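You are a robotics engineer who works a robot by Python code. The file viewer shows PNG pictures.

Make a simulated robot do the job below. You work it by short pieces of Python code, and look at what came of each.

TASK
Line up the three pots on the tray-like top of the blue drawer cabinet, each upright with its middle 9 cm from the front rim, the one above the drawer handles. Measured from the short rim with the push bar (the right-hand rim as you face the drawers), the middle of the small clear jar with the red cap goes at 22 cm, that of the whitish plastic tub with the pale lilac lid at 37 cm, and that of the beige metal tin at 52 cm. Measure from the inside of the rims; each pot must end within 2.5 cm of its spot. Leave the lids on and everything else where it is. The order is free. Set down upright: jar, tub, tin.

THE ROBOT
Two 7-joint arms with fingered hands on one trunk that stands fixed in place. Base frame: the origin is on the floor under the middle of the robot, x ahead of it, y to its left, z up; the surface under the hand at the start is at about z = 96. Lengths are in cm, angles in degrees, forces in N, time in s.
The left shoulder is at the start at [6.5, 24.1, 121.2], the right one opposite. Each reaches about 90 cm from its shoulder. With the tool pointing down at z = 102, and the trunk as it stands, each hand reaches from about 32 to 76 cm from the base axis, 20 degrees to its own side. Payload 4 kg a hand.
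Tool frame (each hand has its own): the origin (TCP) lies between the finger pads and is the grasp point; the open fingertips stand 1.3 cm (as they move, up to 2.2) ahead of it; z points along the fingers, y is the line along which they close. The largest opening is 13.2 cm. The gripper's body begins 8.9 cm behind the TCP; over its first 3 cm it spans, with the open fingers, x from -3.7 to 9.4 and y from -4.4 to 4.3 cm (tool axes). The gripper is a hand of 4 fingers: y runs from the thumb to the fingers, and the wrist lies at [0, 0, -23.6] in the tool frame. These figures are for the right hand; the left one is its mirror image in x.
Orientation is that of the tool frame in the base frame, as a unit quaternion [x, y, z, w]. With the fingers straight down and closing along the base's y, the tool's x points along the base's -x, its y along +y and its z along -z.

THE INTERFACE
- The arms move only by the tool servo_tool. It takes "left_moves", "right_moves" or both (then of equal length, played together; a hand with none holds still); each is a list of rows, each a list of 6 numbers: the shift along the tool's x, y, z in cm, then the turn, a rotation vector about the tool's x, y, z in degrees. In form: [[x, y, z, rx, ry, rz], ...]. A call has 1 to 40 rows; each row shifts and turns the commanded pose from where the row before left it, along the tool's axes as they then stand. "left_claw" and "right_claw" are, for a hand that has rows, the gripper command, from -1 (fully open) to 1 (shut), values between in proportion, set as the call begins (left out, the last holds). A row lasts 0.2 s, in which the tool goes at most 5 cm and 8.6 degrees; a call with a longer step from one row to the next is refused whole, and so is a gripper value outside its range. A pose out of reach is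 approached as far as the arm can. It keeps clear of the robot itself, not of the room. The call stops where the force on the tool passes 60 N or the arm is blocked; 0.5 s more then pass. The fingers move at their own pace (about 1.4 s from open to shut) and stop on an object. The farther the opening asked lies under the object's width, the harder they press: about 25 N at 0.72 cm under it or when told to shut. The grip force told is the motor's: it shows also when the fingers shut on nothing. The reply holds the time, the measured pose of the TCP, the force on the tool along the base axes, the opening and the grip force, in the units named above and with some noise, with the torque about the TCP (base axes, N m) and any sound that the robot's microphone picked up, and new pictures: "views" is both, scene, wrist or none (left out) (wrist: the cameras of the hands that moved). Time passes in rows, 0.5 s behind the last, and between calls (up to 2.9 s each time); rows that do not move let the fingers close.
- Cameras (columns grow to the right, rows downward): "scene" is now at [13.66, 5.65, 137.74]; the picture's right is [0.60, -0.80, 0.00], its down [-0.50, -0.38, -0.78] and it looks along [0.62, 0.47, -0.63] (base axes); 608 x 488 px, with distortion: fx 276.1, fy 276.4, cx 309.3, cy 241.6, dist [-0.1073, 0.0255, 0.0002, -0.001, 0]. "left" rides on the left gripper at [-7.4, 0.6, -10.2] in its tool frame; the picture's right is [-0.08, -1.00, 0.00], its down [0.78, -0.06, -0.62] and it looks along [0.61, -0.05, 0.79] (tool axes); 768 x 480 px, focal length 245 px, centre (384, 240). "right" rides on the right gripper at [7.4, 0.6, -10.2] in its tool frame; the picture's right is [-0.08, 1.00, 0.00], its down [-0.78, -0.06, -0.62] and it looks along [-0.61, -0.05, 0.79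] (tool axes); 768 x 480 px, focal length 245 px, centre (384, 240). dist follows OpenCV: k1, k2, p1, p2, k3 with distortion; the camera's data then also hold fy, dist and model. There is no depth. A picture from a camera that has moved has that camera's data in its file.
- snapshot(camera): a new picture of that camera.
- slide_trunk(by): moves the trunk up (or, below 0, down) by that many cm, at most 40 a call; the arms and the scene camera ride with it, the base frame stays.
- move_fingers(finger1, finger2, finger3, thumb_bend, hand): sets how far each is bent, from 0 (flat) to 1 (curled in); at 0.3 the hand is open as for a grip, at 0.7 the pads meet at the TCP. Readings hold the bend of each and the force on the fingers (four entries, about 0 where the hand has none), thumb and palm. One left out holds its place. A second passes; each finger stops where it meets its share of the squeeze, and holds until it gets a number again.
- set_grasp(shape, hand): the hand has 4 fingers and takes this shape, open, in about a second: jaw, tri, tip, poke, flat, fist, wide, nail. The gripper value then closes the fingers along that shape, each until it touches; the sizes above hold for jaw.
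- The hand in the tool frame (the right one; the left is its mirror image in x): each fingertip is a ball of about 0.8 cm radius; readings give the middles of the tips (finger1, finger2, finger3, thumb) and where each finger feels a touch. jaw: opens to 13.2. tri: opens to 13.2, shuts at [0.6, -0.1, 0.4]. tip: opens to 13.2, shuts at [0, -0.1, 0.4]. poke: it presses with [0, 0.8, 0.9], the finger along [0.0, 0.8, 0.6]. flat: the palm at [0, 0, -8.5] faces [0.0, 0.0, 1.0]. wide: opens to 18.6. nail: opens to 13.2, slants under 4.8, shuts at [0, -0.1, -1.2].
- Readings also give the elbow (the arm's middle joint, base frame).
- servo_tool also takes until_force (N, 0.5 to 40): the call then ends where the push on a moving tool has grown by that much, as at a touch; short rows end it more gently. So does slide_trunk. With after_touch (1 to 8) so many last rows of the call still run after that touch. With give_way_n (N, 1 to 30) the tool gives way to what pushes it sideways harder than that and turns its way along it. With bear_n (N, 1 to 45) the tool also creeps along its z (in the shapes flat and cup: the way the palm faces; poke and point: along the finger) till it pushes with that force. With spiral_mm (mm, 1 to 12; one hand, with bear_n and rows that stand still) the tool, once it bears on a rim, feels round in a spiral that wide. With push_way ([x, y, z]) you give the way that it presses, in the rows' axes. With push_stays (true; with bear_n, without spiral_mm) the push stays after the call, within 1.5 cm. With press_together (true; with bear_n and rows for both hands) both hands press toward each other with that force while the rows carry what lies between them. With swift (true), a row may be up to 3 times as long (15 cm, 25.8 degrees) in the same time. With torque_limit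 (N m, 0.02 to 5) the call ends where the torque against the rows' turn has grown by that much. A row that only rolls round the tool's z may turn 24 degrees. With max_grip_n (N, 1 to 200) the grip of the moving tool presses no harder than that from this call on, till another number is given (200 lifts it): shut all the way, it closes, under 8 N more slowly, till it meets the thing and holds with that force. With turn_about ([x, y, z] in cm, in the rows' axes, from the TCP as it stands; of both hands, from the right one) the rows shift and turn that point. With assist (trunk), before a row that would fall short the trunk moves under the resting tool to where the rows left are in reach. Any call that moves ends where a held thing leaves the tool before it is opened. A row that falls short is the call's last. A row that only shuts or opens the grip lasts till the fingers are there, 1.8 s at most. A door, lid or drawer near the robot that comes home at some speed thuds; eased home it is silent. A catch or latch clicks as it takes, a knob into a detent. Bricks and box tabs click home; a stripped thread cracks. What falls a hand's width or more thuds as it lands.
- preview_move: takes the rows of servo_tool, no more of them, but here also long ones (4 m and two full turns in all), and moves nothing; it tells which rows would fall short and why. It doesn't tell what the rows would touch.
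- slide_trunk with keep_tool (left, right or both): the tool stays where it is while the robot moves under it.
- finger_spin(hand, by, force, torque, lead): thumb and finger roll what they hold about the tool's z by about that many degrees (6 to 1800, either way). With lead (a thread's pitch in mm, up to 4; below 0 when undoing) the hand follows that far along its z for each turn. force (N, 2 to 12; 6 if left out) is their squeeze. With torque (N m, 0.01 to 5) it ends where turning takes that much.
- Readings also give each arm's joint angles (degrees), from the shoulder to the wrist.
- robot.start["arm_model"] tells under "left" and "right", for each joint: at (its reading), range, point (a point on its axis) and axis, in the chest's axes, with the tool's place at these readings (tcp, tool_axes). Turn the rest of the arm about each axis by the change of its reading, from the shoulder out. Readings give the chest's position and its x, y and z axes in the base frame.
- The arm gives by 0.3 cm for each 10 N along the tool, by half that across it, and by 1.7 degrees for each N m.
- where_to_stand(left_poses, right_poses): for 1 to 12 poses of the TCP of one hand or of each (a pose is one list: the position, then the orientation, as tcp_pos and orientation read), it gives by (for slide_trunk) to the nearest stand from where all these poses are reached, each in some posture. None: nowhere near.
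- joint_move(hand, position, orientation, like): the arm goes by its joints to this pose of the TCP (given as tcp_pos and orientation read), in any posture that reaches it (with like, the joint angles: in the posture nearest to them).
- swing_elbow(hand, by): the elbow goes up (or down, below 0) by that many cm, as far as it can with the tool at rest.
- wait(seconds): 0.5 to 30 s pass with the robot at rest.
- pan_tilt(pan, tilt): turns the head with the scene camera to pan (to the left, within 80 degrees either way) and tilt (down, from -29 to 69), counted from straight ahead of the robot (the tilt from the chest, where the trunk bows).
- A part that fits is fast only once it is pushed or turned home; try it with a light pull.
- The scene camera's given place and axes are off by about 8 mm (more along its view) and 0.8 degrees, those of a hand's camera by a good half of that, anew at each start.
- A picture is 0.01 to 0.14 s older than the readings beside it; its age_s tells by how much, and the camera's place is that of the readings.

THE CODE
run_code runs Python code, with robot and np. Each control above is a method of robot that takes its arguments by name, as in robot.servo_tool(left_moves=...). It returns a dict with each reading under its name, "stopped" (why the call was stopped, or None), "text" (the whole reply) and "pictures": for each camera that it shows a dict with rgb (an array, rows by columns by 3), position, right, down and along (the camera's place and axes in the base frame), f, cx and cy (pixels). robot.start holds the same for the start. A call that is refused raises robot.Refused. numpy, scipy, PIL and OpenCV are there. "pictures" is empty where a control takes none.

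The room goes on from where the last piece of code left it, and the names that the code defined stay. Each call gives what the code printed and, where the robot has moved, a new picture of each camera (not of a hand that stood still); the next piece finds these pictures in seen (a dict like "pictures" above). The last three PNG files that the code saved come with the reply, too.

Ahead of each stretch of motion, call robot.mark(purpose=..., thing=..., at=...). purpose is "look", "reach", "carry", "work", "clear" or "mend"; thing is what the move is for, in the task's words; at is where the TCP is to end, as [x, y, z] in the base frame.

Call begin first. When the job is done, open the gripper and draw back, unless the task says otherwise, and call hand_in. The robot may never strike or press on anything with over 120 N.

Request:
begin()

```text
The code runs in /workdir/runs/start0.
time_s: 0.0
left_tcp_pos: [42.77, 50.6, 120.63]
left_orientation: [0.001, 1.0, 0.0, 0.0]
left_ft_force: [-0.4, 0.1, -0.1]
left_moment: [-0.02, -0.02, -0.01]
left_width: 13.17
left_gripper_force: 0.0
left_shape: jaw
left_bend: [0.3, 0.3, 0.3, 0.3]
left_finger forces: [0.1, 0.0, 0.0, 0.0, 0.1, 0.1]
left_fingertips: [[-2.33, 7.34, 0.52], [-0.01, 7.45, 0.53], [2.28, 7.44, 0.52], [-0.07, -7.64, 0.4]]
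left_joint angles: [157.7, 0.1, -49.2, 91.6, 20.1, -72.0, 37.3]
left_elbow: [23.18, 26.64, 151.14]
right_tcp_pos: [45.42, 7.52, 121.23]
right_orientation: [0.0, 1.0, 0.001, 0.0]
right_ft_force: [0.1, 0.5, 0.3]
right_moment: [0.0, 0.01, 0.0]
right_width: 13.19
right_gripper_force: 0.0
right_shape: jaw
right_bend: [0.3, 0.3, 0.3, 0.3]
right_finger forces: [0.0, 0.0, 0.0, 0.1, 0.0, 0.0]
right_fingertips: [[2.3, 7.4, 0.44], [-0.02, 7.39, 0.49], [-2.27, 7.4, 0.55], [0.04, -7.51, 0.42]]
right_joint angles: [151.1, -7.0, 52.4, 77.4, -21.6, -77.7, -35.6]
right_elbow: [25.97, -17.59, 148.8]
trunk travel left (down, up): [-22.5, 12.6]
chest position: [4.52, -0.0, 121.32]
chest axes: [[0.9983, 0.0, -0.059], [0.0, 1.0, 0.0], [0.059, 0.0, 0.9983]]
head pan, tilt: [37.0, 39.0]
at 0 s; pictures: scene, right, left
```

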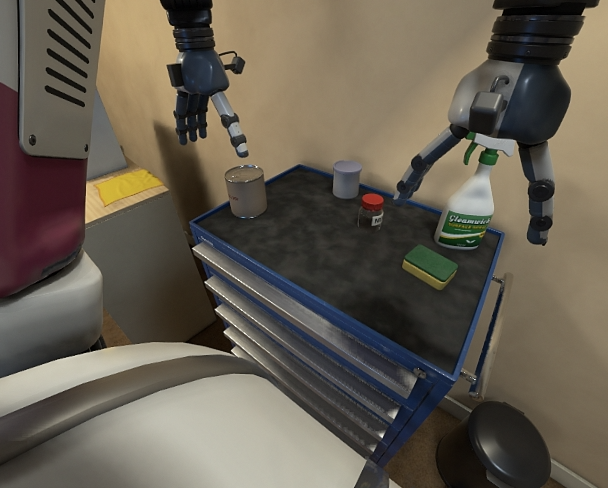

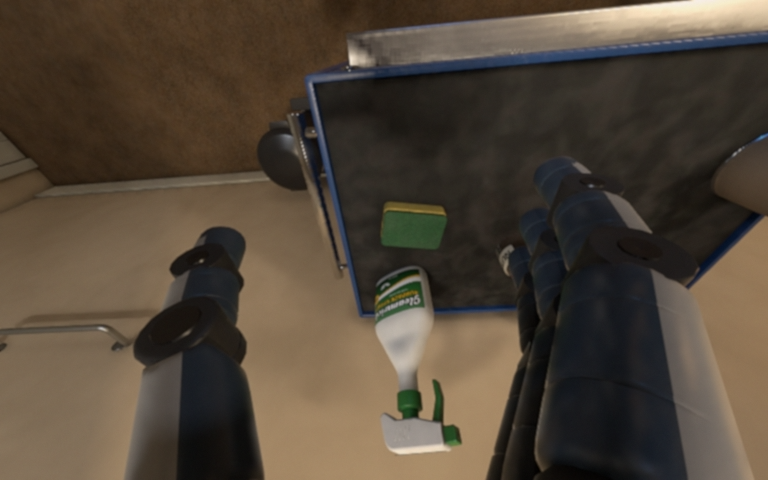

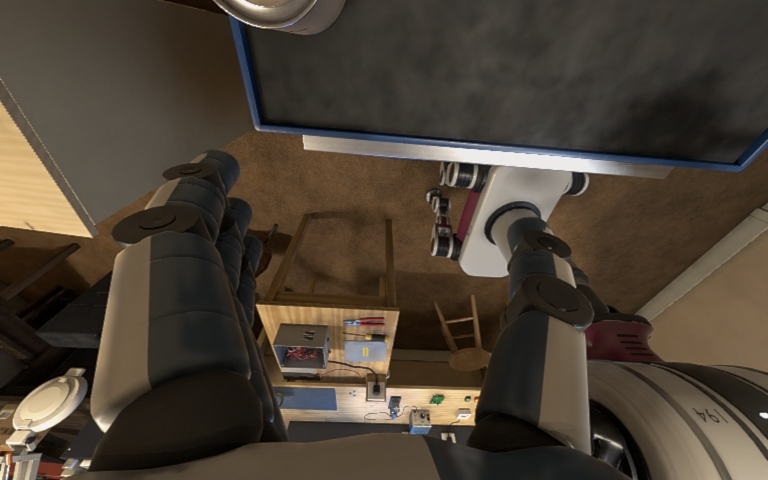

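```python
import cv2, json
from PIL import Image
s=robot.start
print(s.keys())
for k,p in s['pictures'].items():
    print(k,{a:(b if a!='rgb' else b.shape) for a,b in p.items()})
print(s['arm_model'])
P0=s['pictures']
def crop(p,box,sc,name):
    im=Image.fromarray(p['rgb']).crop(box); im=im.resize((im.width*sc,im.height*sc),Image.BICUBIC); im.save(name)
crop(P0['scene'],(170,120,530,420),4,'a.png')
```

```text
dict_keys(['stopped', 'text', 'time_s', 'left_tcp_pos', 'left_orientation', 'left_ft_force', 'left_moment', 'left_width', 'left_gripper_force', 'left_shape', 'left_bend', 'left_finger forces', 'left_fingertips', 'left_joint angles', 'left_elbow', 'right_tcp_pos', 'right_orientation', 'right_ft_force', 'right_moment', 'right_width', 'right_gripper_force', 'right_shape', 'right_bend', 'right_finger forces', 'right_fingertips', 'right_joint angles', 'right_elbow', 'trunk travel left (down, up)', 'chest position', 'chest axes', 'head pan, tilt', 'pictures', 'arm_model'])
scene {'position': array([ 13.66,   5.65, 137.74]), 'right': array([ 0.6022, -0.7984,  0.    ]), 'down': array([-0.5021, -0.3787, -0.7775]), 'along': array([ 0.6207,  0.4682, -0.6289]), 'f': 276.1, 'cx': 309.3, 'cy': 241.6, 'fy': 276.4, 'dist': array([-0.1073,  0.0255,  0.0002, -0.001 ,  0.    ]), 'model': 'radial', 'age_s': 0.105, 'rgb': (488, 608, 3)}
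right {'position': array([ 38.05,   7.97, 131.49]), 'right': array([ 0.0774,  0.997 , -0.0016]), 'down': array([ 0.7852, -0.06  ,  0.6164]), 'along': array([ 0.6144, -0.049 , -0.7874]), 'f': 245.2, 'cx': 384.0, 'cy': 240.0, 'age_s': 0.102, 'rgb': (480, 768, 3)}
left {'position': array([ 50.23,  51.  , 130.79]), 'right': array([ 0.0767, -0.9971,  0.0014]), 'down': array([-0.7835, -0.0593,  0.6186]), 'along': array([-0.6167, -0.0485, -0.7857]), 'f': 245.2, 'cx': 384.0, 'cy': 240.0, 'age_s': 0.095, 'rgb': (480, 768, 3)}
{'left': {'at': [157.75, 0.14, -49.23, 91.58, 20.06, -72.01, 37.26], 'range': [[-66.0, 170.0], [-23.0, 147.0], [-147.0, 147.0], [2.0, 144.0], [-164.0, 164.0], [-115.0, 115.0], [-172.0, 172.0]], 'point': [[2.0, 17.02, 0.0], [2.0, 24.12, 0.0], [5.9, 24.14, 9.53], [16.83, 26.5, 31.01], [24.05, 34.25, 31.02], [36.82, 50.56, 25.11], [37.15, 50.56, 19.62]], 'axis': [[0.0, -1.0, 0.0], [-0.9255, 0.0, 0.3787], [-0.3787, -0.0024, -0.9255], [-0.7015, 0.653, 0.2854], [-0.593, -0.757, 0.2743], [0.7945, -0.6054, 0.0469], [-0.059, 0.0, 0.9983]], 'slides': [False, False, False, False, False, False, False], 'tcp': [38.22, 50.56, 1.52], 'tool_axes': [[-0.9983, 0.0001, -0.059], [0.0001, 1.0, 0.0], [0.059, 0.0, -0.9983]]}, 'right': {'at': [151.13, -6.98, 52.41, 77.36, -21.64, -77.67, -35.62], 'range': [[-66.0, 170.0], [-23.0, 147.0], [-147.0, 147.0], [2.0, 144.0], [-164.0, 164.0], [-115.0, 115.0], [-172.0, 172.0]], 'point': [[2.0, -17.02, 0.0], [2.0, -24.12, 0.0], [6.94, -22.87, 8.95], [19.93, -17.56, 28.68], [26.92, -9.67, 29.69], [39.43, 7.44, 25.82], [39.75, 7.44, 20.33]], 'axis': [[0.0, -1.0, 0.0], [0.8757, 0.0, -0.4828], [0.4793, 0.1215, 0.8692], [-0.7297, 0.6055, 0.3177], [0.5807, 0.7941, -0.1795], [0.8114, -0.5825, 0.0481], [0.0591, 0.0, -0.9982]], 'slides': [False, False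, False, False, False, False, False], 'tcp': [40.83, 7.44, 2.23], 'tool_axes': [[-0.9982, 0.0001, -0.0591], [0.0001, 1.0, 0.0], [0.0591, 0.0, -0.9982]]}}
at 0 s; pictures: a.png
```

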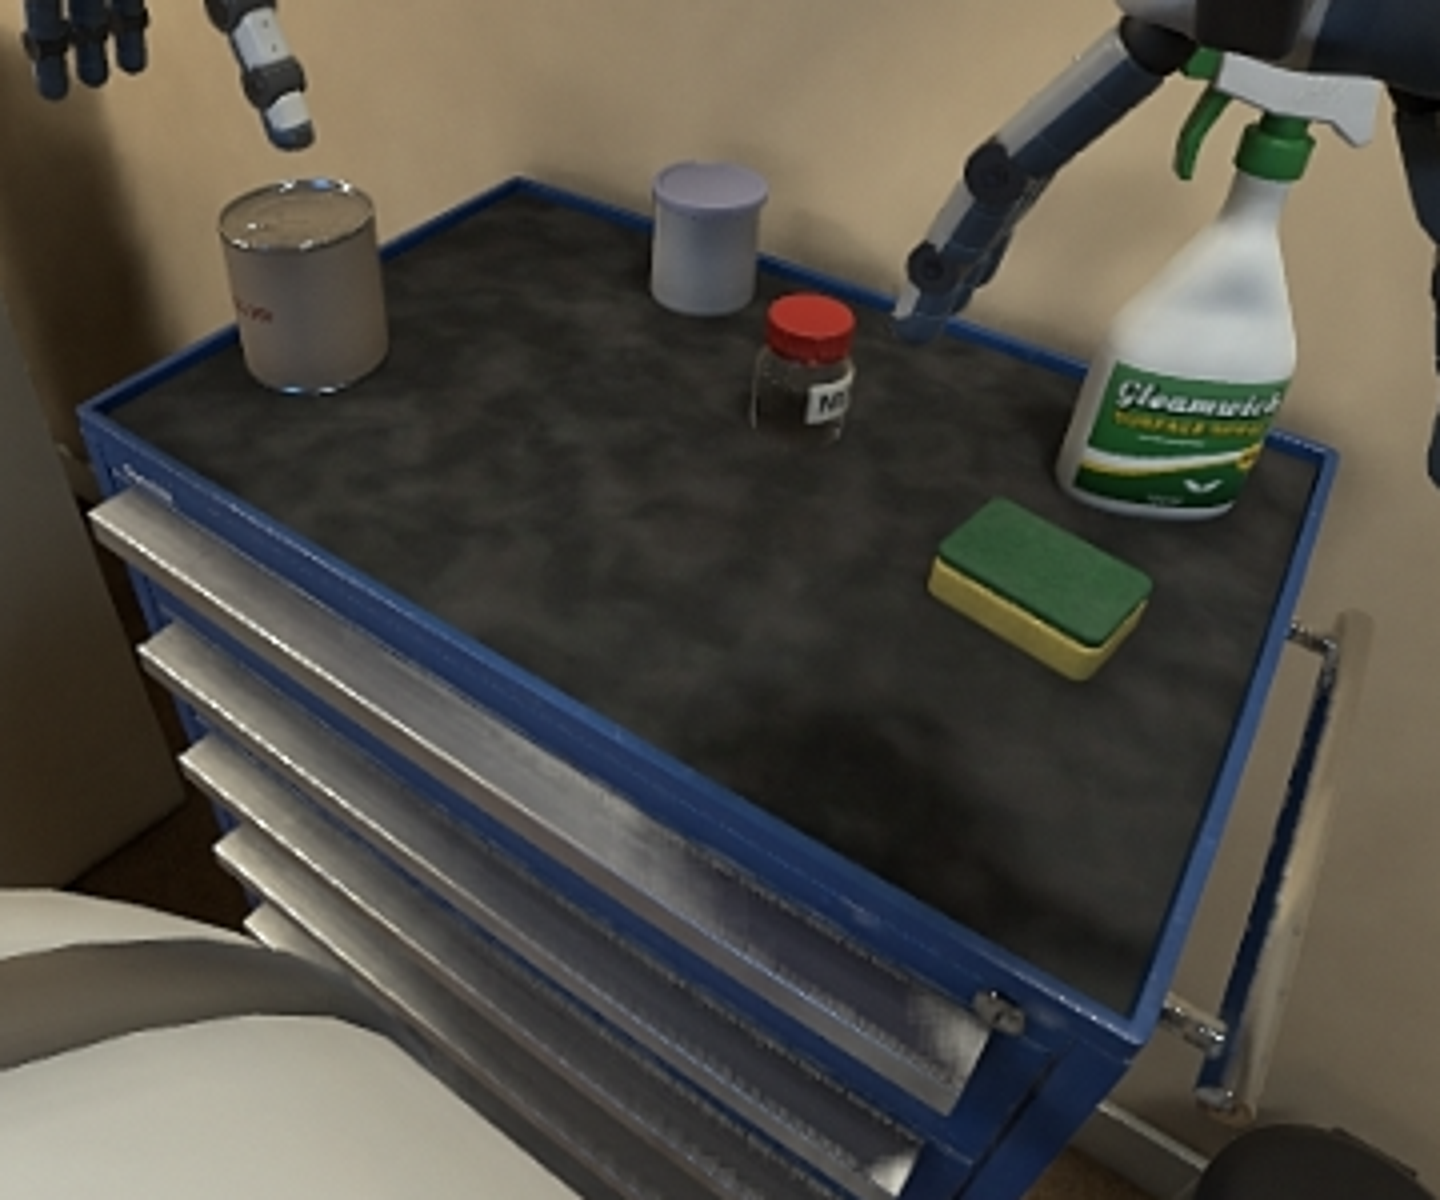

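```python
from PIL import ImageDraw
def tiles(items,name,r=20,sc=10,cols=4):
    W=2*r*sc
    rows=(len(items)+cols-1)//cols
    out=Image.new('RGB',(W*min(cols,len(items)),W*rows))
    for i,(p,u,v) in enumerate(items):
        im=Image.fromarray(p['rgb']).crop((u-r,v-r,u+r,v+r))
        a=np.asarray(im).astype(float); a=255*(a/255)**0.7
        im=Image.fromarray(a.astype(np.uint8)).resize((W,W),Image.BICUBIC)
        d=ImageDraw.Draw(im)
        for x in range(u-r,u+r):
            if x%5==0:
                X=(x-(u-r)+.5)*sc; d.line([(X,0),(X,8)],fill='yellow')
                if x%10==0:d.text((X-8,10),str(x),fill='yellow')
        for y in range(v-r,v+r):
            if y%5==0:
                Y=(y-(v-r)+.5)*sc; d.line([(0,Y),(8,Y)],fill='yellow')
                if y%10==0:d.text((10,Y-5),str(y),fill='yellow')
        for x in range(u-r,u+r):
            for y in range(v-r,v+r):
                if x%5==0 and y%5==0:
                    X=(x-(u-r)+.5)*sc;Y=(y-(v-r)+.5)*sc; d.point([(X,Y),(X+1,Y),(X,Y+1),(X+1,Y+1)],fill='cyan')
        out.paste(im,((i%cols)*W,(i//cols)*W))
    out.save(name)
S,R,L=P0['scene'],P0['right'],P0['left']
tiles([(S,195,225),(S,300,168),(S,500,235),(S,452,375),(R,315,82),(R,362,312),(L,260,125),(L,742,162)],'a.png')
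```

```text
at 0 s; pictures: a.png
```

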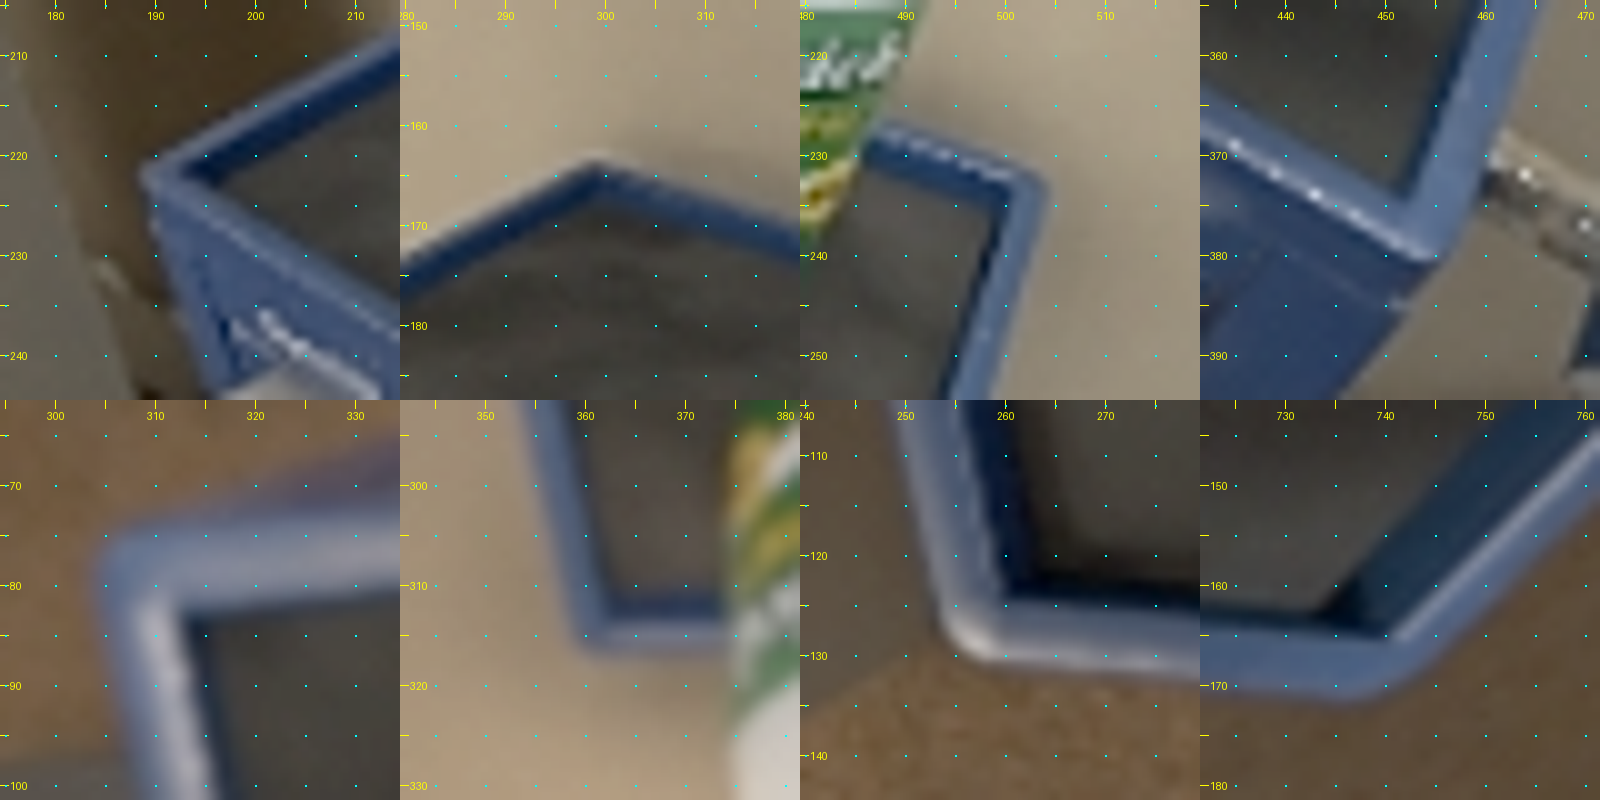

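```python
def ray(p,u,v):
    if 'dist' in p:
        K=np.array([[p['f'],0,p['cx']],[0,p['fy'],p['cy']],[0,0,1]])
        x,y=cv2.undistortPointsIter(np.array([[[u,v]]],float),K,np.array(p['dist']),None,None,(3,50,1e-9))[0,0]
    else: x=(u-p['cx'])/p['f']; y=(v-p['cy'])/p['f']
    d=x*p['right']+y*p['down']+p['along']
    return np.array(p['position']),d/np.linalg.norm(d)
def onz(p,u,v,z):
    o,d=ray(p,u,v); return o+d*(z-o[2])/d[2]
def proj(p,X):
    X=np.atleast_2d(X)-p['position']
    x=X@p['right']/(X@p['along']); y=X@p['down']/(X@p['along'])
    if 'dist' in p:
        k1,k2,p1,p2,k3=p['dist']; r2=x*x+y*y; g=1+k1*r2+k2*r2**2+k3*r2**3
        x,y=x*g+2*p1*x*y+p2*(r2+2*x*x), y*g+p1*(r2+2*y*y)+2*p2*x*y
        return np.c_[x*p['f']+p['cx'],y*p['fy']+p['cy']]
    return np.c_[x*p['f']+p['cx'],y*p['f']+p['cy']]
def tri(obs):
    A=np.zeros((3,3));b=np.zeros(3); rs=[ray(*o) for o in obs]
    for o,d in rs:
        M=np.eye(3)-np.outer(d,d);A+=M;b+=M@o
    X=np.linalg.solve(A,b)
    return X.round(2),[round(float(np.linalg.norm(np.cross(X-o,d))),2) for o,d in rs]
C={'FL':[(S,192.2,222.0),(L,259.7,123.7)],'FR':[(S,452,375),(R,312.3,83),(L,740.3,165.3)],'BR':[(S,500.5,233),(R,361.7,313.2)],'BL':[(S,299.3,164.2)]}
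for k,o in C.items():
    if len(o)>1: print(k,tri(o))
    for z in (96,97,98): print('  ',z,[onz(*a,z).round(1) for a in o])
```

```text
FL (array([41.68, 65.81, 97.1 ]), [0.4, 0.4])
   96 [array([42.6, 66.9, 96. ]), array([41.1, 66.6, 96. ])]
   97 [array([41.9, 65.4, 97. ]), array([41.3, 66.2, 97. ])]
   98 [array([41.2, 64. , 98. ]), array([41.6, 65.7, 98. ])]
FR (array([40.9 , -0.73, 97.02]), [0.27, 0.28, 0.19])
   96 [array([41.9, -0.9, 96. ]), array([40.7, -1.1, 96. ]), array([40.7, -1.9, 96. ])]
   97 [array([41.2, -0.7, 97. ]), array([40.6, -0.8, 97. ]), array([41. , -0.4, 97. ])]
   98 [array([40.6, -0.6, 98. ]), array([40.6, -0.6, 98. ]), array([41.2,  1.1, 98. ])]
BR (array([86.37, -1.18, 96.94]), [0.13, 0.13])
   96 [array([88.2, -1.5, 96. ]), array([87.6, -1.3, 96. ])]
   97 [array([86.4, -1.3, 97. ]), array([86.2, -1. , 97. ])]
   98 [array([84.6, -1.1, 98. ]), array([84.8, -0.8, 98. ])]
   96 [array([89.2, 67.3, 96. ])]
   97 [array([87.4, 65.8, 97. ])]
   98 [array([85.6, 64.3, 98. ])]
at 0 s; pictures: none, as the robot has not moved
```

```python
tiles([(S,246,190),(S,346,180),(S,371,212)],'a.png',r=32,sc=8,cols=3)
tiles([(L,285,30),(R,730,175),(R,510,258)],'b.png',r=64,sc=4,cols=3)
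for z in (95,95.5,96): print(z,onz(S,299.5,167.7,z),onz(S,499,235.5,z),onz(R,363.3,311,z))
```

```text
95 [88.51741799 66.67214704 95.        ] [88.44541566 -1.43909337 95.        ] [88.11315525 -1.05336514 95.        ]
95.5 [87.64168779 65.95827073 95.5       ] [87.57052778 -1.3561606  95.5       ] [87.42717066 -0.92972352 95.5       ]
96 [86.76595758 65.24439442 96.        ] [86.69563991 -1.27322783 96.        ] [86.74118607 -0.8060819  96.        ]
at 0 s; pictures: a.png, b.png
```

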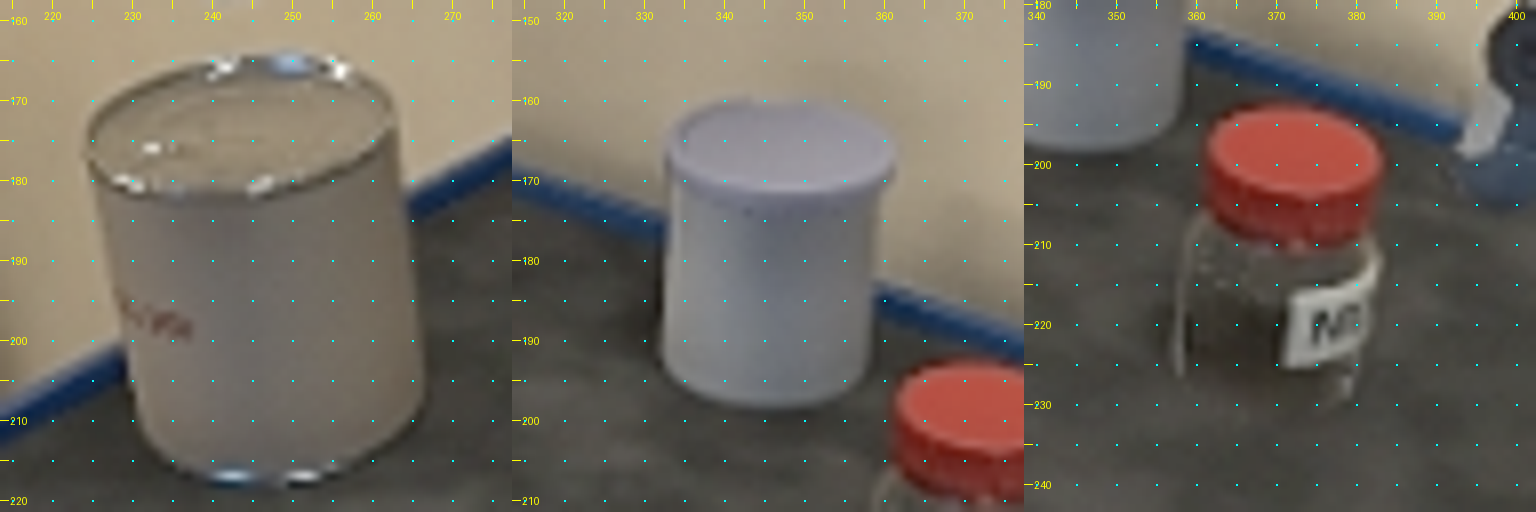

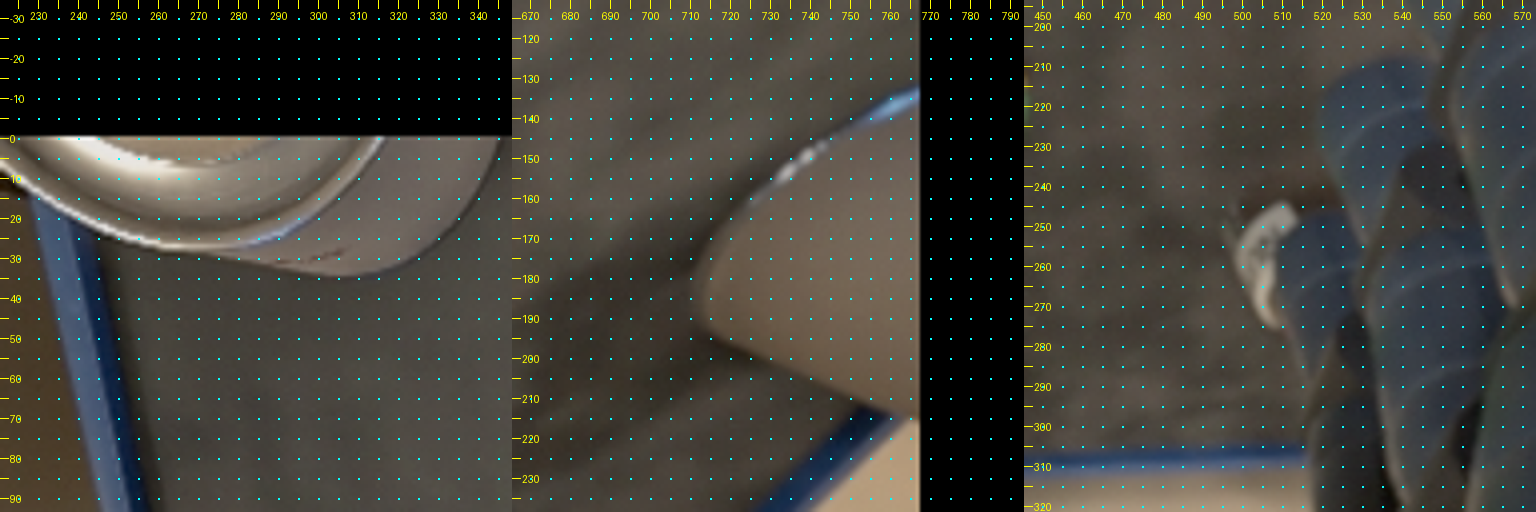

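```python
from scipy.optimize import least_squares
def circ(c,r,z,n=720):
    t=np.linspace(0,2*np.pi,n); return np.c_[c[0]+r*np.cos(t),c[1]+r*np.sin(t),np.full(n,z)]
def dcirc(p,pts,c,r,z):
    # radial residual in cm on plane, scaled to px approx
    U=proj(p,circ(c,r,z,3000)); out=[]
    for q in pts:
        X=onz(p,q[0],q[1],z); sg=np.sign(np.hypot(X[0]-c[0],X[1]-c[1])-r)
        out.append(sg*np.min(np.linalg.norm(U-q,axis=1)))
    return out
def fit(bot,top,x0,z0=96,dr=None):
    def f(x):
        r=[]
        rb=x[2] if dr is None else x[3]-dr
        for p,pts in bot: r+=dcirc(p,pts,x[:2],rb,z0)
        for p,pts in top: r+=dcirc(p,pts,x[:2],x[3],x[4])
        return r
    o=least_squares(f,x0,diff_step=1e-3); return o.x.round(2),np.round(o.fun,1)
tinb=[(S,[(231,210),(235,214.7),(242,217.5),(251,217.5),(260,214),(265.5,209),(266.6,205)])]
tint=[(S,[(224.2,175),(228,169.5),(240,165),(250,164.2),(259,166.5),(263,171.5),(258,177.5),(248,181.5),(238,182.3),(229,180.5)])]
print('tin',fit(tinb,tint,[55,58,5,5,107]))
print('tin L',fit([(L,[(345,2),(340,14),(330,26),(320,31.5),(305,34.5)]),(R,[(711,185),(716,172),(727,158),(745,144),(765,133)])],[(L,[(222,8),(235,17),(250,24.5),(270,28),(290,25),(305,14.5),(316,1)])],[55,58,5,5,107]))
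tubb=[(S,[(332.3,191),(334,194.5),(340,197.5),(347,198.2),(354,196.5),(358,192.5)])]
tubt=[(S,[(332.8,165),(337,161.3),(346,159.8),(356,161.8),(361.2,166),(357,170),(348,171.5),(338,169.7)])]
print('tub',fit(tubb,tubt,[80,45,4,4,105]))
jarb=[(S,[(357.7,225),(360,229),(368,231.8),(376,231),(379.5,228)])]
jart=[(S,[(361.5,197.5),(365,193.7),(371,192.6),(379,194.7),(383,199.5),(380,202.8),(373,203.6),(365,201.5)])]
print('jar',fit(jarb,jart,[68,30,3,3,105]))
print('sponge',[onz(S,170+u/4,120+v/4,99).round(1) for u,v in [(935,548),(997,497),(1153,580),(1095,648)]])
print('bottle',[onz(S,170+u/4,120+v/4,96).round(1) for u,v in [(1058,485),(1140,520),(1230,510)]])
print('nozzle',tri([(S,170+1195/4,120+62/4),(R,455,436)]),'tail',tri([(S,170+1365/4,120+143/4),(R,385,414)]))
```

```text
tin (array([ 56.8 ,  59.77,   5.03,   5.18, 106.74]), array([ 0.2, -0.4,  0.2,  0.4, -0.2, -0.4,  0.2, -0.6,  0. ,  0.4,  0.6,
        0.1, -0.4, -0.1,  0.5,  0.5,  0.2]))
tin L (array([ 54.95,  59.54,   4.21,   4.39, 107.25]), array([ 3.6,  2.8,  1.5,  0.4,  1.2,  1.1, -6.3, -6.2, -5.5, -2.8,  1.5,
        0.2, -0.7, -2. , -0.9,  0.2,  2.1]))
tub (array([ 81.29,  42.76,   3.99,   4.14, 104.69]), array([-0.2, -0. ,  0.2,  0.1, -0.2,  0.3,  0.2, -0.1,  0.1, -0.1, -0. ,
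       -0.3,  0.1,  0.1]))
jar (array([ 69.5 ,  28.51,   2.88,   2.61, 104.13]), array([-0.5,  0. , -0.1,  0.1,  0.4,  0.3,  0. ,  0.2, -0.1, -0.4, -0.1,
       -0. ,  0.2]))
sponge [array([59.8, 15.4, 99. ]), array([66. , 14.2, 99. ]), array([64.4,  5.1, 99. ]), array([57.7,  6.2, 99. ])]
bottle [array([73.6, 12.2, 96. ]), array([73.3,  7. , 96. ]), array([77.8,  2.6, 96. ])]
nozzle (array([ 42.94,   8.84, 130.18]), [0.2, 0.2]) tail (array([ 98.31,   3.49, 113.18]), [0.3, 0.3])
at 0 s; pictures: none, as the robot has not moved
```

```python
from scipy.spatial.transform import Rotation as Ro, Slerp
def adj(p,d):
    q=dict(p); Rm=Ro.from_rotvec(np.radians(d[3:])).as_matrix()
    B=np.c_[p['right'],p['down'],p['along']]
    q['position']=p['position']+B@d[:3]; B2=B@Rm
    q['right'],q['down'],q['along']=B2.T; return q
def dc(p,pts,c,r,z):
    out=[]
    for q in pts:
        X=onz(p,q[0],q[1],z); v=X[:2]-c; t=np.arctan2(v[1],v[0])+np.linspace(-.6,.6,61)
        U=proj(p,np.c_[c[0]+r*np.cos(t),c[1]+r*np.sin(t),np.full(61,z)])
        i=min(max(np.argmin(np.linalg.norm(U-q,axis=1)),1),59); T=U[i+1]-U[i-1];T/=np.linalg.norm(T)
        e=q-U[i]; out.append(T[0]*e[1]-T[1]*e[0])
    return out
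def corners(t):
    x0,y0,th,W,D,zr=t; e=np.array([np.cos(np.radians(th)),np.sin(np.radians(th)),0]); n=np.array([-e[1],e[0],0]); o=np.array([x0,y0,zr])
    return {'FR':o,'FL':o+W*n,'BR':o+D*e,'BL':o+D*e+W*n},e,n
nm=lambda p:{id(S):'S',id(L):'L',id(R):'R'}[id(p)]
tinLb=[(345,2),(340,14),(330,26),(320,31.5),(305,34.5)];tinRb=[(711,185),(716,172),(727,158),(745,144),(765,133)];tinLt=[(222,8),(235,17),(250,24.5),(270,28),(290,25),(305,14.5),(316,1)]
def f(x):
    cam={'S':adj(S,x[0:6]),'L':adj(L,x[6:12]),'R':adj(R,x[12:18])}
    r=list(x[0:6]/[.45,.45,.8,.5,.5,.5])+list(x[6:12]/[.25,.25,.4,.3,.3,.3])+list(x[12:18]/[.25,.25,.4,.3,.3,.3])
    cs,e,n=corners(x[18:24]); z0=x[24]
    for k,o in C.items():
        for p,u,v in o: r+=list((proj(cam[nm(p)],cs[k])[0]-[u,v])/.6)
    for k,c,u,v in [('BL','S',299.5,167.7),('BR','S',499,235.5),('BR','R',363.3,311)]:
        r+=list((proj(cam[c],np.r_[cs[k][:2],z0])[0]-[u,v])/.6)
    t=x[25:30]
    r+=dc(cam['S'],tinb[0][1],t[:2],t[2],z0)+dc(cam['S'],tint[0][1],t[:2],t[3],t[4])+dc(cam['L'],tinLb,t[:2],t[2],z0)+dc(cam['R'],tinRb,t[:2],t[2],z0)+dc(cam['L'],tinLt,t[:2],t[3],t[4])
    t=x[30:35]; r+=dc(cam['S'],tubb[0][1],t[:2],t[2],z0)+dc(cam['S'],tubt[0][1],t[:2],t[3],t[4])
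    t=x[35:40]; r+=dc(cam['S'],jarb[0][1],t[:2],t[2],z0)+dc(cam['S'],jart[0][1],t[:2],t[3],t[4])
    return np.array(r)
x0=np.r_[np.zeros(18),41,-.7,-.4,66.6,45.4,97,96,56.5,59.7,5,5.1,106.8,81.3,42.8,4,4.1,104.7,69.5,28.5,2.9,2.6,104.1]
o=least_squares(f,x0,jac='3-point',loss='soft_l1'); x=o.x
np.set_printoptions(precision=2,suppress=True,linewidth=150)
print(x[:18].reshape(3,6)); print(x[18:25]); print(x[25:].reshape(3,5)); print(o.fun[18:])
cs,e,n=corners(x[18:24]); print(cs); print([cs['FR']+9*e+d*n for d in (22,37,52)])
XB=x.copy()
```

```text
[[-0.02 -0.11 -0.74 -0.23 -0.36 -0.05]
 [ 0.02  0.07 -0.15  0.03  0.11  0.05]
 [ 0.03 -0.06  0.68 -0.07 -0.44 -0.02]]
[40.96 -0.93 -0.33 67.08 45.   96.98 96.32]
[[ 55.79  59.66   5.08   5.09 107.13]
 [ 80.29  42.76   3.98   4.12 105.  ]
 [ 68.69  28.51   2.88   2.6  104.45]]
[ 0.   -0.76  0.18  0.12  0.1  -0.29  0.19 -0.14  0.05  0.11 -0.17  0.59  1.19  0.31 -0.02  1.   -0.28 -2.01  0.58 -0.23 -1.11 -0.06 -0.05 -0.85
 -0.2   0.05 -0.51 -0.6   0.09 -0.46  0.14  0.5   0.73  0.37  0.13  0.13  0.63  0.53  0.15 -0.16  0.36  0.37 -0.18  0.27 -0.06 -0.49  0.09 -0.05
  0.09  0.04 -0.15  0.06 -0.35  0.38 -0.18 -0.06 -0.19 -0.03  0.15  0.09 -0.23  0.23  0.18 -0.13  0.09 -0.12  0.02 -0.28  0.03  0.07 -0.46  0.04
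 -0.07  0.12  0.35  0.28  0.01  0.2  -0.11 -0.33 -0.05 -0.05  0.12]
{'FR': array([40.96, -0.93, 96.98]), 'FL': array([41.35, 66.14, 96.98]), 'BR': array([85.96, -1.19, 96.98]), 'BL': array([86.35, 65.88, 96.98])}
[array([50.09, 21.01, 96.98]), array([50.18, 36.01, 96.98]), array([50.26, 51.01, 96.98])]
at 0 s; pictures: none, as the robot has not moved
```

```python
def ori(t,a):
    t,a=np.radians([t,a]); z=np.array([np.sin(t)*np.cos(a),np.sin(t)*np.sin(a),-np.cos(t)]); y=np.array([-np.sin(a),np.cos(a),0])
    return Ro.from_matrix(np.c_[np.cross(y,z),y,z])
def zax(t,a): return ori(t,a).as_matrix()[:,2]
def to_rows(p0,R0,poses):
    rows=[];p=np.array(p0,float);Rr=R0
    for q,Rq in poses:
        rows.append([float(v) for v in np.r_[Rr.inv().apply(np.array(q)-p),np.degrees((Rr.inv()*Rq).as_rotvec())]]); p=np.array(q,float);Rr=Rq
    return rows
last=robot.start
def cur(): return np.array(last['left_tcp_pos']),Ro.from_quat(last['left_orientation'])
jar=np.array([68.7,28.5]);tub=np.array([80.3,42.8]);tin=np.array([55.8,59.7])
TJ,TT,TN=np.array([50.1,21.0]),np.array([50.2,36.0]),np.array([50.3,51.0])
def G(c,z,t,a,back=0,up=0): return (np.r_[c,z+up]-(0.6+back)*zax(t,a),ori(t,a))
seq=[G(jar,100,45,-15,10),G(jar,100,45,-15),G(jar,100,45,-15,0,4),G(TJ,100,45,-30,0,4),G(TJ,100,45,-30),G(TJ,100,45,-30,9,2),
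 G(tub,100.3,45,5,10,2),G(tub,100.3,45,5),G(tub,100.3,45,5,0,4),G(TT,100.3,45,-10,0,4),G(TT,100.3,45,-10),G(TT,100.3,45,-10,9,2),
 G(tin,102,40,10,11,2),G(tin,102,40,10),G(tin,102,40,10,0,3),G(TN,102,40,0,0,3),G(TN,102,40,0),G(TN,102,40,0,10,5)]
r=robot.preview_move(left_moves=to_rows(*cur(),seq)); print(r['text'])
```

```text
left hand would fall short: row 6 (row 6: joint 4 at its end (1 is at the shoulder); short by 2.5 cm and 0.0 degrees; another posture of the arm reaches the last pose; with assist the robot looks for a place from which the rows are in reach)
left fingertips at the last pose, as now bent (base frame): [[45.6, 58.4, 116.2], [43.8, 58.4, 114.7], [42.0, 58.3, 113.2], [43.8, 43.4, 114.8]]
at 0 s; pictures: scene
```

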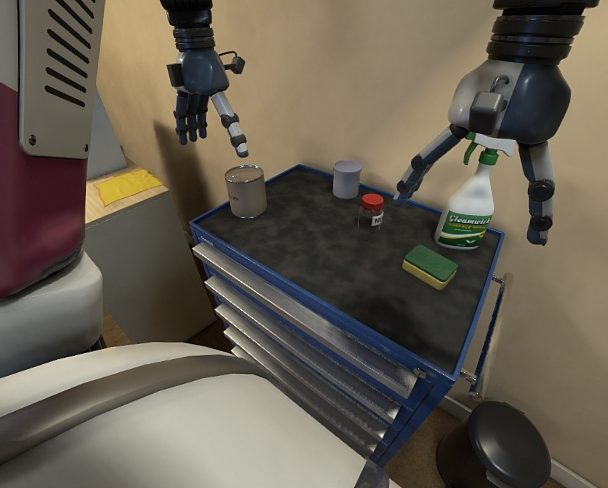

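```python
from scipy.interpolate import BSpline
def g5(c,z,t,a,back=0,up=0): return np.r_[np.r_[c,z+up]-(0.6+back)*zax(t,a),t,a]
def spline(ctrl,step=3.2,rstep=6.,k=2,ramp=3):
    ctrl=np.array(ctrl,float); n=len(ctrl); k=min(k,n-1)
    kn=np.r_[np.zeros(k),np.linspace(0,1,n-k+1),np.ones(k)]
    Q=BSpline(kn,ctrl,k)(np.linspace(0,1,600))
    d=np.maximum(np.linalg.norm(np.diff(Q[:,:3],axis=0),axis=1)/step,np.linalg.norm(np.diff(Q[:,3:],axis=0),axis=1)/rstep)
    s=np.r_[0,np.cumsum(d)]; N=1
    while True:
        w=np.minimum(1,np.minimum((np.arange(N)+1)/ramp,(N-np.arange(N))/(ramp+1)))
        if w.sum()>=s[-1]: break
        N+=1
    ss=np.cumsum(w)/w.sum()*s[-1]
    return np.array([np.interp(ss,s,Q[:,i]) for i in range(5)]).T
def poses(Q): return [(q[:3],ori(q[3],q[4])) for q in Q]
def show(r):
    for k in ['stopped','time_s','left_tcp_pos','left_orientation','left_ft_force','left_moment','left_width','left_gripper_force','left_bend','left_finger forces','left_fingertips','left_joint angles','left_elbow','chest position']: print(k,r.get(k))
    for l in r['text'].splitlines():
        if not l.startswith(('left_','right_','chest','head','trunk','time_s')): print('>>',l)
def go(Q,pad=0,**kw):
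    global last,c5
    rows=to_rows(*cur(),poses(Q))+[[0]*6]*pad
    last=robot.servo_tool(left_moves=rows,**kw); c5=np.array(Q[-1]); show(last); return last
claw=lambda w: 1-2*w/13.2
c5=np.r_[cur()[0],0,0]
seq=[g5(jar,100,35,-15,9),g5(jar,100,35,-15),g5(jar,100,35,-15,0,4),g5(TJ,100,35,-30,0,4),g5(TJ,100,35,-30),g5(TJ,100,35,-30,4,7),
 g5(tub,100.3,42,5,10,2),g5(tub,100.3,42,5),g5(tub,100.3,42,5,0,4),g5(TT,100.3,42,-10,0,4),g5(TT,100.3,42,-10),g5(TT,100.3,42,-10,5,7),
 g5(tin,102,35,10,11,2),g5(tin,102,35,10),g5(tin,102,35,10,0,3),g5(TN,102,35,0,0,3),g5(TN,102,35,0),g5(TN,102,35,0,10,5)]
pv=robot.preview_move(left_moves=to_rows(*cur(),poses(seq)))['text']; print(pv)
Q=spline([c5,g5(jar,100,28,-12,16,1),g5(jar,100,35,-15,9)]); print(Q)
if 'would fall short' not in pv:
    robot.mark(purpose='reach',thing='small clear jar with the red cap',at=Q[-1,:3].round(1).tolist())
    go(Q,left_claw=claw(9.8))
```

```text
every row is in reach
left fingertips at the last pose, as now bent (base frame): [[46.4, 58.4, 116.6], [44.5, 58.4, 115.2], [42.6, 58.4, 113.9], [44.5, 43.4, 115.3]]
[[ 43.46  49.83 120.44   1.05  -0.45]
 [ 44.84  48.3  120.04   3.17  -1.36]
 [ 46.9   46.01 119.41   6.37  -2.73]
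 [ 48.97  43.74 118.7    9.6   -4.12]
 [ 51.04  41.5  117.92  12.87  -5.52]
 [ 53.11  39.3  117.04  16.19  -6.94]
 [ 55.17  37.14 116.04  19.55  -8.38]
 [ 57.21  35.05 114.87  22.98  -9.85]
 [ 59.23  33.09 113.45  26.48 -11.35]
 [ 61.15  31.36 111.67  30.04 -12.87]
 [ 62.44  30.37 109.97  32.66 -14.  ]
 [ 63.12  29.99 108.6   34.28 -14.69]
 [ 63.38  29.93 107.86  35.   -15.  ]]
stopped None
time_s 3.0
left_tcp_pos [63.39, 29.82, 107.88]
left_orientation [0.123, 0.946, -0.039, 0.298]
left_ft_force [-0.8, -0.7, -0.5]
left_moment [0.0, -0.02, 0.01]
left_width 9.73
left_gripper_force 0.1
left_bend [0.4, 0.4, 0.4, 0.41]
left_finger forces [0.0, 0.1, 0.0, 0.1, 0.0, 0.0]
left_fingertips [[-2.24, 5.66, 0.6], [-0.01, 5.7, 0.61], [2.25, 5.67, 0.65], [-0.03, -5.78, 0.47]]
left_joint angles [151.6, 7.3, -9.2, 104.7, 52.6, -17.5, 16.0]
left_elbow [26.98, 29.07, 148.61]
chest position [4.53, -0.01, 121.31]
>> left joints allow a turn about the tool's z of: [290.0, -170.0]
at 3 s; pictures: scene, left
```

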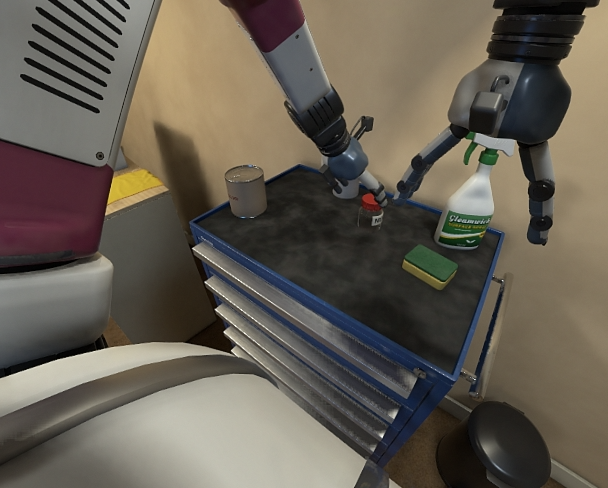

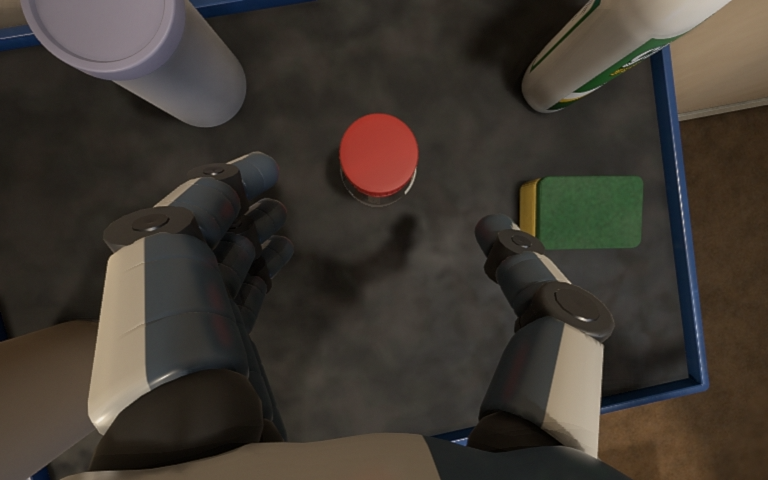

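```python
L1=seen['left']; S1=seen['scene']
def overlay(p,curves,name,box=None,sc=2):
    if box is None: box=(0,0,p['rgb'].shape[1],p['rgb'].shape[0])
    a=255*(p['rgb']/255.)**0.7
    im=Image.fromarray(a.astype(np.uint8)).crop(box); im=im.resize((im.width*sc,im.height*sc),Image.BICUBIC); d=ImageDraw.Draw(im)
    for X in curves:
        ok=(X-p['position'])@p['along']>1
        U=(proj(p,X[ok])+.5-box[:2])*sc
        for u,v in U: d.ellipse([u-.7,v-.7,u+.7,v+.7],fill='yellow')
    im.save(name)
def pot(c,t,z0=96.3): return [circ(c,t[2],z0,60),circ(c,t[3],t[4],60)]
rim=[np.linspace(cs[a],cs[b],100) for a,b in [('FL','FR'),('FR','BR'),('BR','BL'),('BL','FL')]]
overlay(L1,pot(jar,XB[35:40])+pot(tub,XB[30:35])+pot(tin,XB[25:30])+rim,'a.png')
im=L1['rgb'].astype(int); m=((im[...,0]>110)&(im[...,0]>2*im[...,1])).astype(np.uint8); m[:100]=0;m[220:]=0;m[:,:320]=0;m[:,440:]=0
cn=max(cv2.findContours(m,0,1)[0],key=len); el=cv2.fitEllipse(cn); print(el)
print(tri([(L1,*el[0]),(S,372.2,198.1)]),tri([(L1,*el[0]),(adj(S,XB[:6]),372.2,198.1)]))
tiles([(L1,692,378),(L1,378,160)],'b.png',r=50,sc=6)
```

```text
((378.58734130859375, 153.342529296875), (76.74380493164062, 80.24108123779297), 166.69459533691406)
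(array([ 68.55,  28.6 , 104.49]), [0.37, 0.37]) (array([ 68.48,  28.73, 104.44]), [0.21, 0.21])
at 3 s; pictures: a.png, b.png
```

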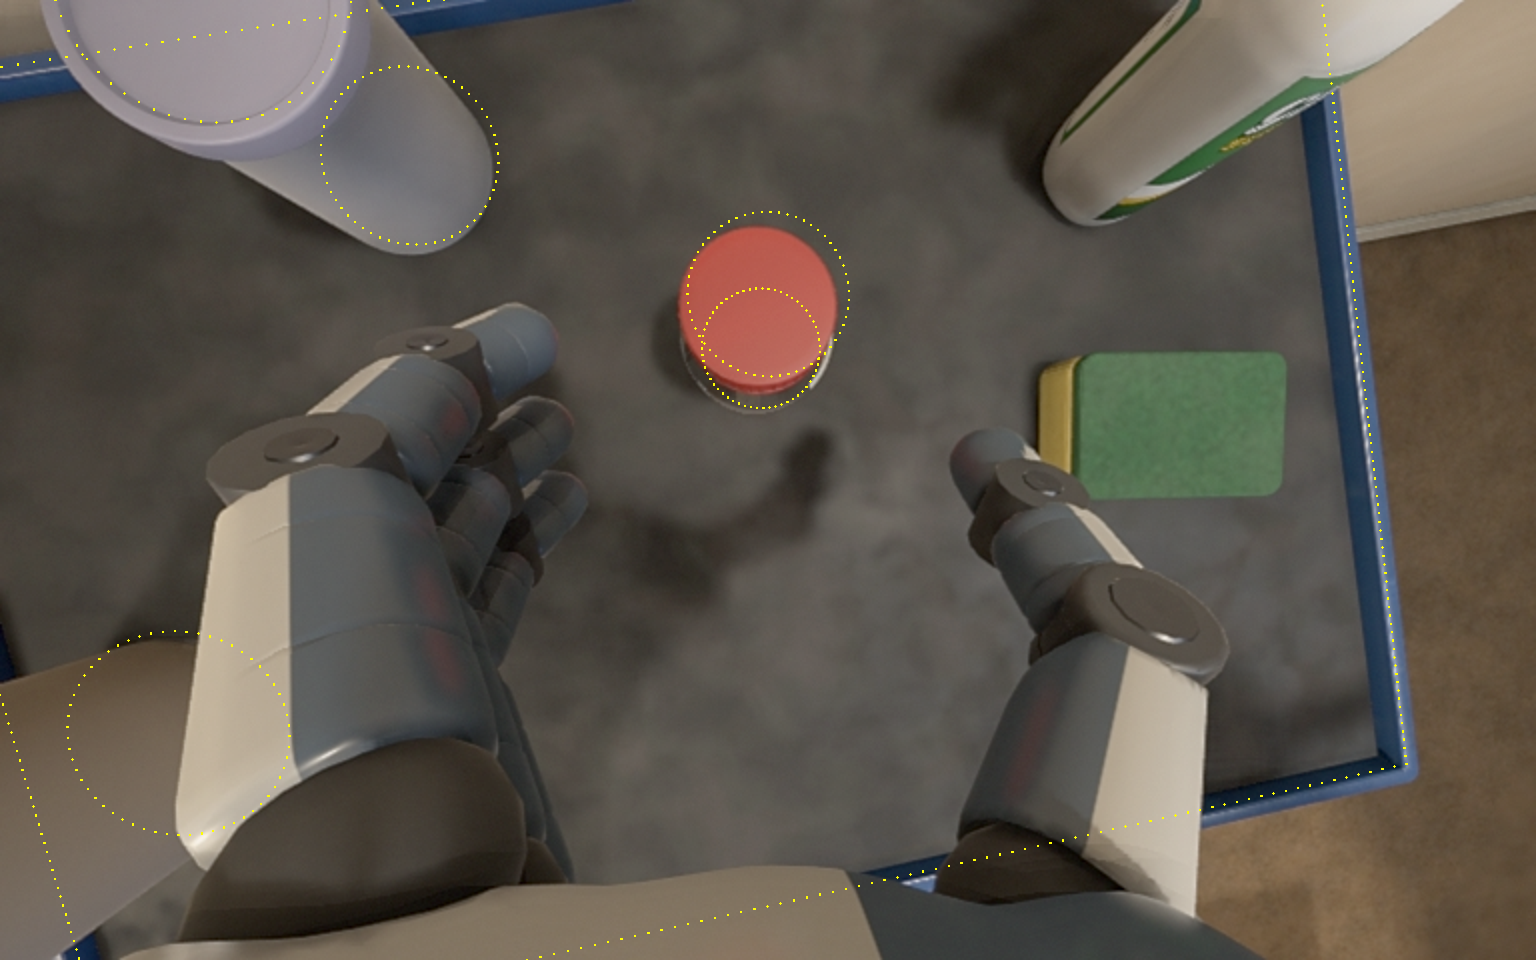

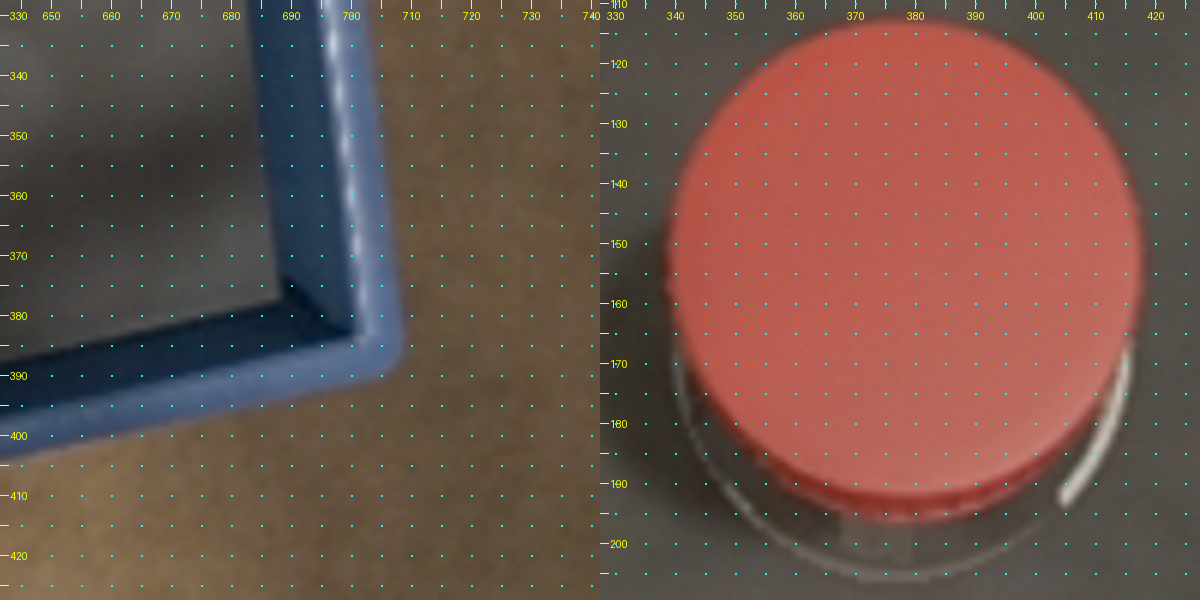

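```python
capL1=[(338.7,152),(350,124),(378,112.5),(406,124),(417.7,152),(406,180),(379,191.7),(351,180)]
tubbL1=[(245.8,85),(241,106),(225,122),(207,127),(190,123.5)]
tubtL1=[(25,15),(42,42),(70,58),(100,63),(135,57),(160,37),(174,8)]
def f2(x):
    r=list(f(x)); c=adj(L1,x[6:12]); cs,e,n=corners(x[18:24]); z0=x[24]
    r+=list((proj(c,cs['FR'])[0]-[700.8,383.7])/.6)+list((proj(c,np.r_[cs['FR'][:2],z0])[0]-[688.3,377.3])/.6)
    t=x[35:40]; r+=dc(c,capL1,t[:2],t[3],t[4])
    t=x[30:35]; r+=dc(c,tubbL1,t[:2],t[2],z0)+dc(c,tubtL1,t[:2],t[3],t[4])
    return np.array(r)
o=least_squares(f2,XB,jac='3-point',loss='soft_l1'); x=o.x
print(x[:18].reshape(3,6)); print(x[18:25]); print(x[25:].reshape(3,5)); print(o.fun[18:])
cs,e,n=corners(x[18:24]); print(cs); print([cs['FR']+9*e+d*n for d in (22,37,52)])
XB=x.copy()
```

```text
[[ 0.04 -0.28 -0.02 -0.32 -0.47 -0.09]
 [ 0.11  0.03  0.15  0.16  0.31  0.08]
 [ 0.21 -0.2   1.15 -0.04 -0.24 -0.04]]
[41.1  -0.44 -0.27 66.08 44.22 97.32 96.35]
[[ 55.65  59.4    5.02   5.04 107.13]
 [ 79.88  42.68   4.03   4.14 105.07]
 [ 68.36  28.71   2.78   2.51 104.46]]
[ 0.25 -1.66  0.16  0.46  0.4  -1.15  0.4  -0.21  0.01  0.34  0.34  0.03  1.1   1.73 -0.03  0.24 -0.24 -1.4   0.25  0.85 -1.04 -0.63 -0.03 -1.1
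 -0.5  -0.23 -0.75 -0.7   0.19 -0.64  0.03  0.42  0.67  0.33  0.15  0.14  0.6   0.47  0.04 -0.01  0.46  0.41 -0.19  0.22 -0.03 -0.51  0.05 -0.11
  0.01  0.04 -0.12  0.12 -0.27  0.42 -0.2  -0.15 -0.33 -0.33 -0.2  -0.31 -0.7  -0.23  0.11 -0.44 -0.27 -0.55 -0.46 -0.26  0.16  0.22 -0.61 -0.26
 -0.28  0.22  0.91  0.14  0.11  0.42  0.27  0.32  0.18 -0.06 -0.01 -0.47 -0.64  0.51  0.6   0.44 -0.15 -0.55  0.07  0.23 -0.35 -0.    0.03 -1.58
 -0.16  0.82  1.13  0.03 -0.15  2.   -0.29 -2.19 -0.77  0.3   2.44]
{'FR': array([41.1 , -0.44, 97.32]), 'FL': array([41.42, 65.64, 97.32]), 'BR': array([85.32, -0.65, 97.32]), 'BL': array([85.64, 65.43, 97.32])}
[array([50.21, 21.51, 97.32]), array([50.28, 36.51, 97.32]), array([50.35, 51.51, 97.32])]
at 3 s; pictures: none, as the robot has not moved
```

```python
jar=np.array([68.4,28.7]);tub=np.array([79.9,42.7]);tin=np.array([55.65,59.45])
TJ,TT,TN=np.array([50.2,21.4]),np.array([50.25,36.4]),np.array([50.35,51.4])
g=g5(jar,99.6,35,-15)
robot.mark(purpose='reach',thing='small clear jar with the red cap',at=g[:3].round(1).tolist())
r=go(spline([c5,g],step=2.2,ramp=2))
if not r['stopped']:
    last=robot.servo_tool(left_moves=[[0]*6],left_claw=1,max_grip_n=14); show(last)
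```

```text
stopped None
time_s 4.6
left_tcp_pos [68.1, 28.76, 100.24]
left_orientation [0.125, 0.945, -0.04, 0.299]
left_ft_force [-0.5, 0.2, 0.4]
left_moment [0.01, 0.03, 0.0]
left_width 9.73
left_gripper_force 0.0
left_bend [0.4, 0.4, 0.4, 0.41]
left_finger forces [0.0, 0.0, 0.0, 0.0, 0.1, 0.0]
left_fingertips [[-2.24, 5.66, 0.6], [-0.01, 5.7, 0.61], [2.25, 5.67, 0.65], [-0.03, -5.78, 0.47]]
left_joint angles [137.3, 11.4, -2.3, 94.7, 53.3, -11.2, 13.0]
left_elbow [33.11, 30.83, 142.52]
chest position [4.53, -0.0, 121.31]
>> left joints allow a turn about the tool's z of: [290.0, -170.0]
stopped None
time_s 7.3
left_tcp_pos [68.08, 28.77, 100.23]
left_orientation [0.126, 0.945, -0.041, 0.299]
left_ft_force [0.5, -0.4, 0.1]
left_moment [0.02, 0.03, 0.0]
left_width 5.2
left_gripper_force 0.5
left_bend [0.6, 0.55, 0.57, 0.51]
left_finger forces [0.6, 0.1, 0.2, 0.0, 1.1, 0.1]
left_fingertips [[-2.29, 2.4, 0.52], [0.03, 3.31, 0.59], [2.29, 2.94, 0.49], [-0.01, -4.1, 0.34]]
left_joint angles [137.3, 11.5, -2.3, 94.8, 53.3, -11.1, 12.9]
left_elbow [32.97, 31.2, 142.65]
chest position [4.53, -0.0, 121.31]
>> left joints allow a turn about the tool's z of: [290.0, -170.0]
at 7 s; pictures: scene, left
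```

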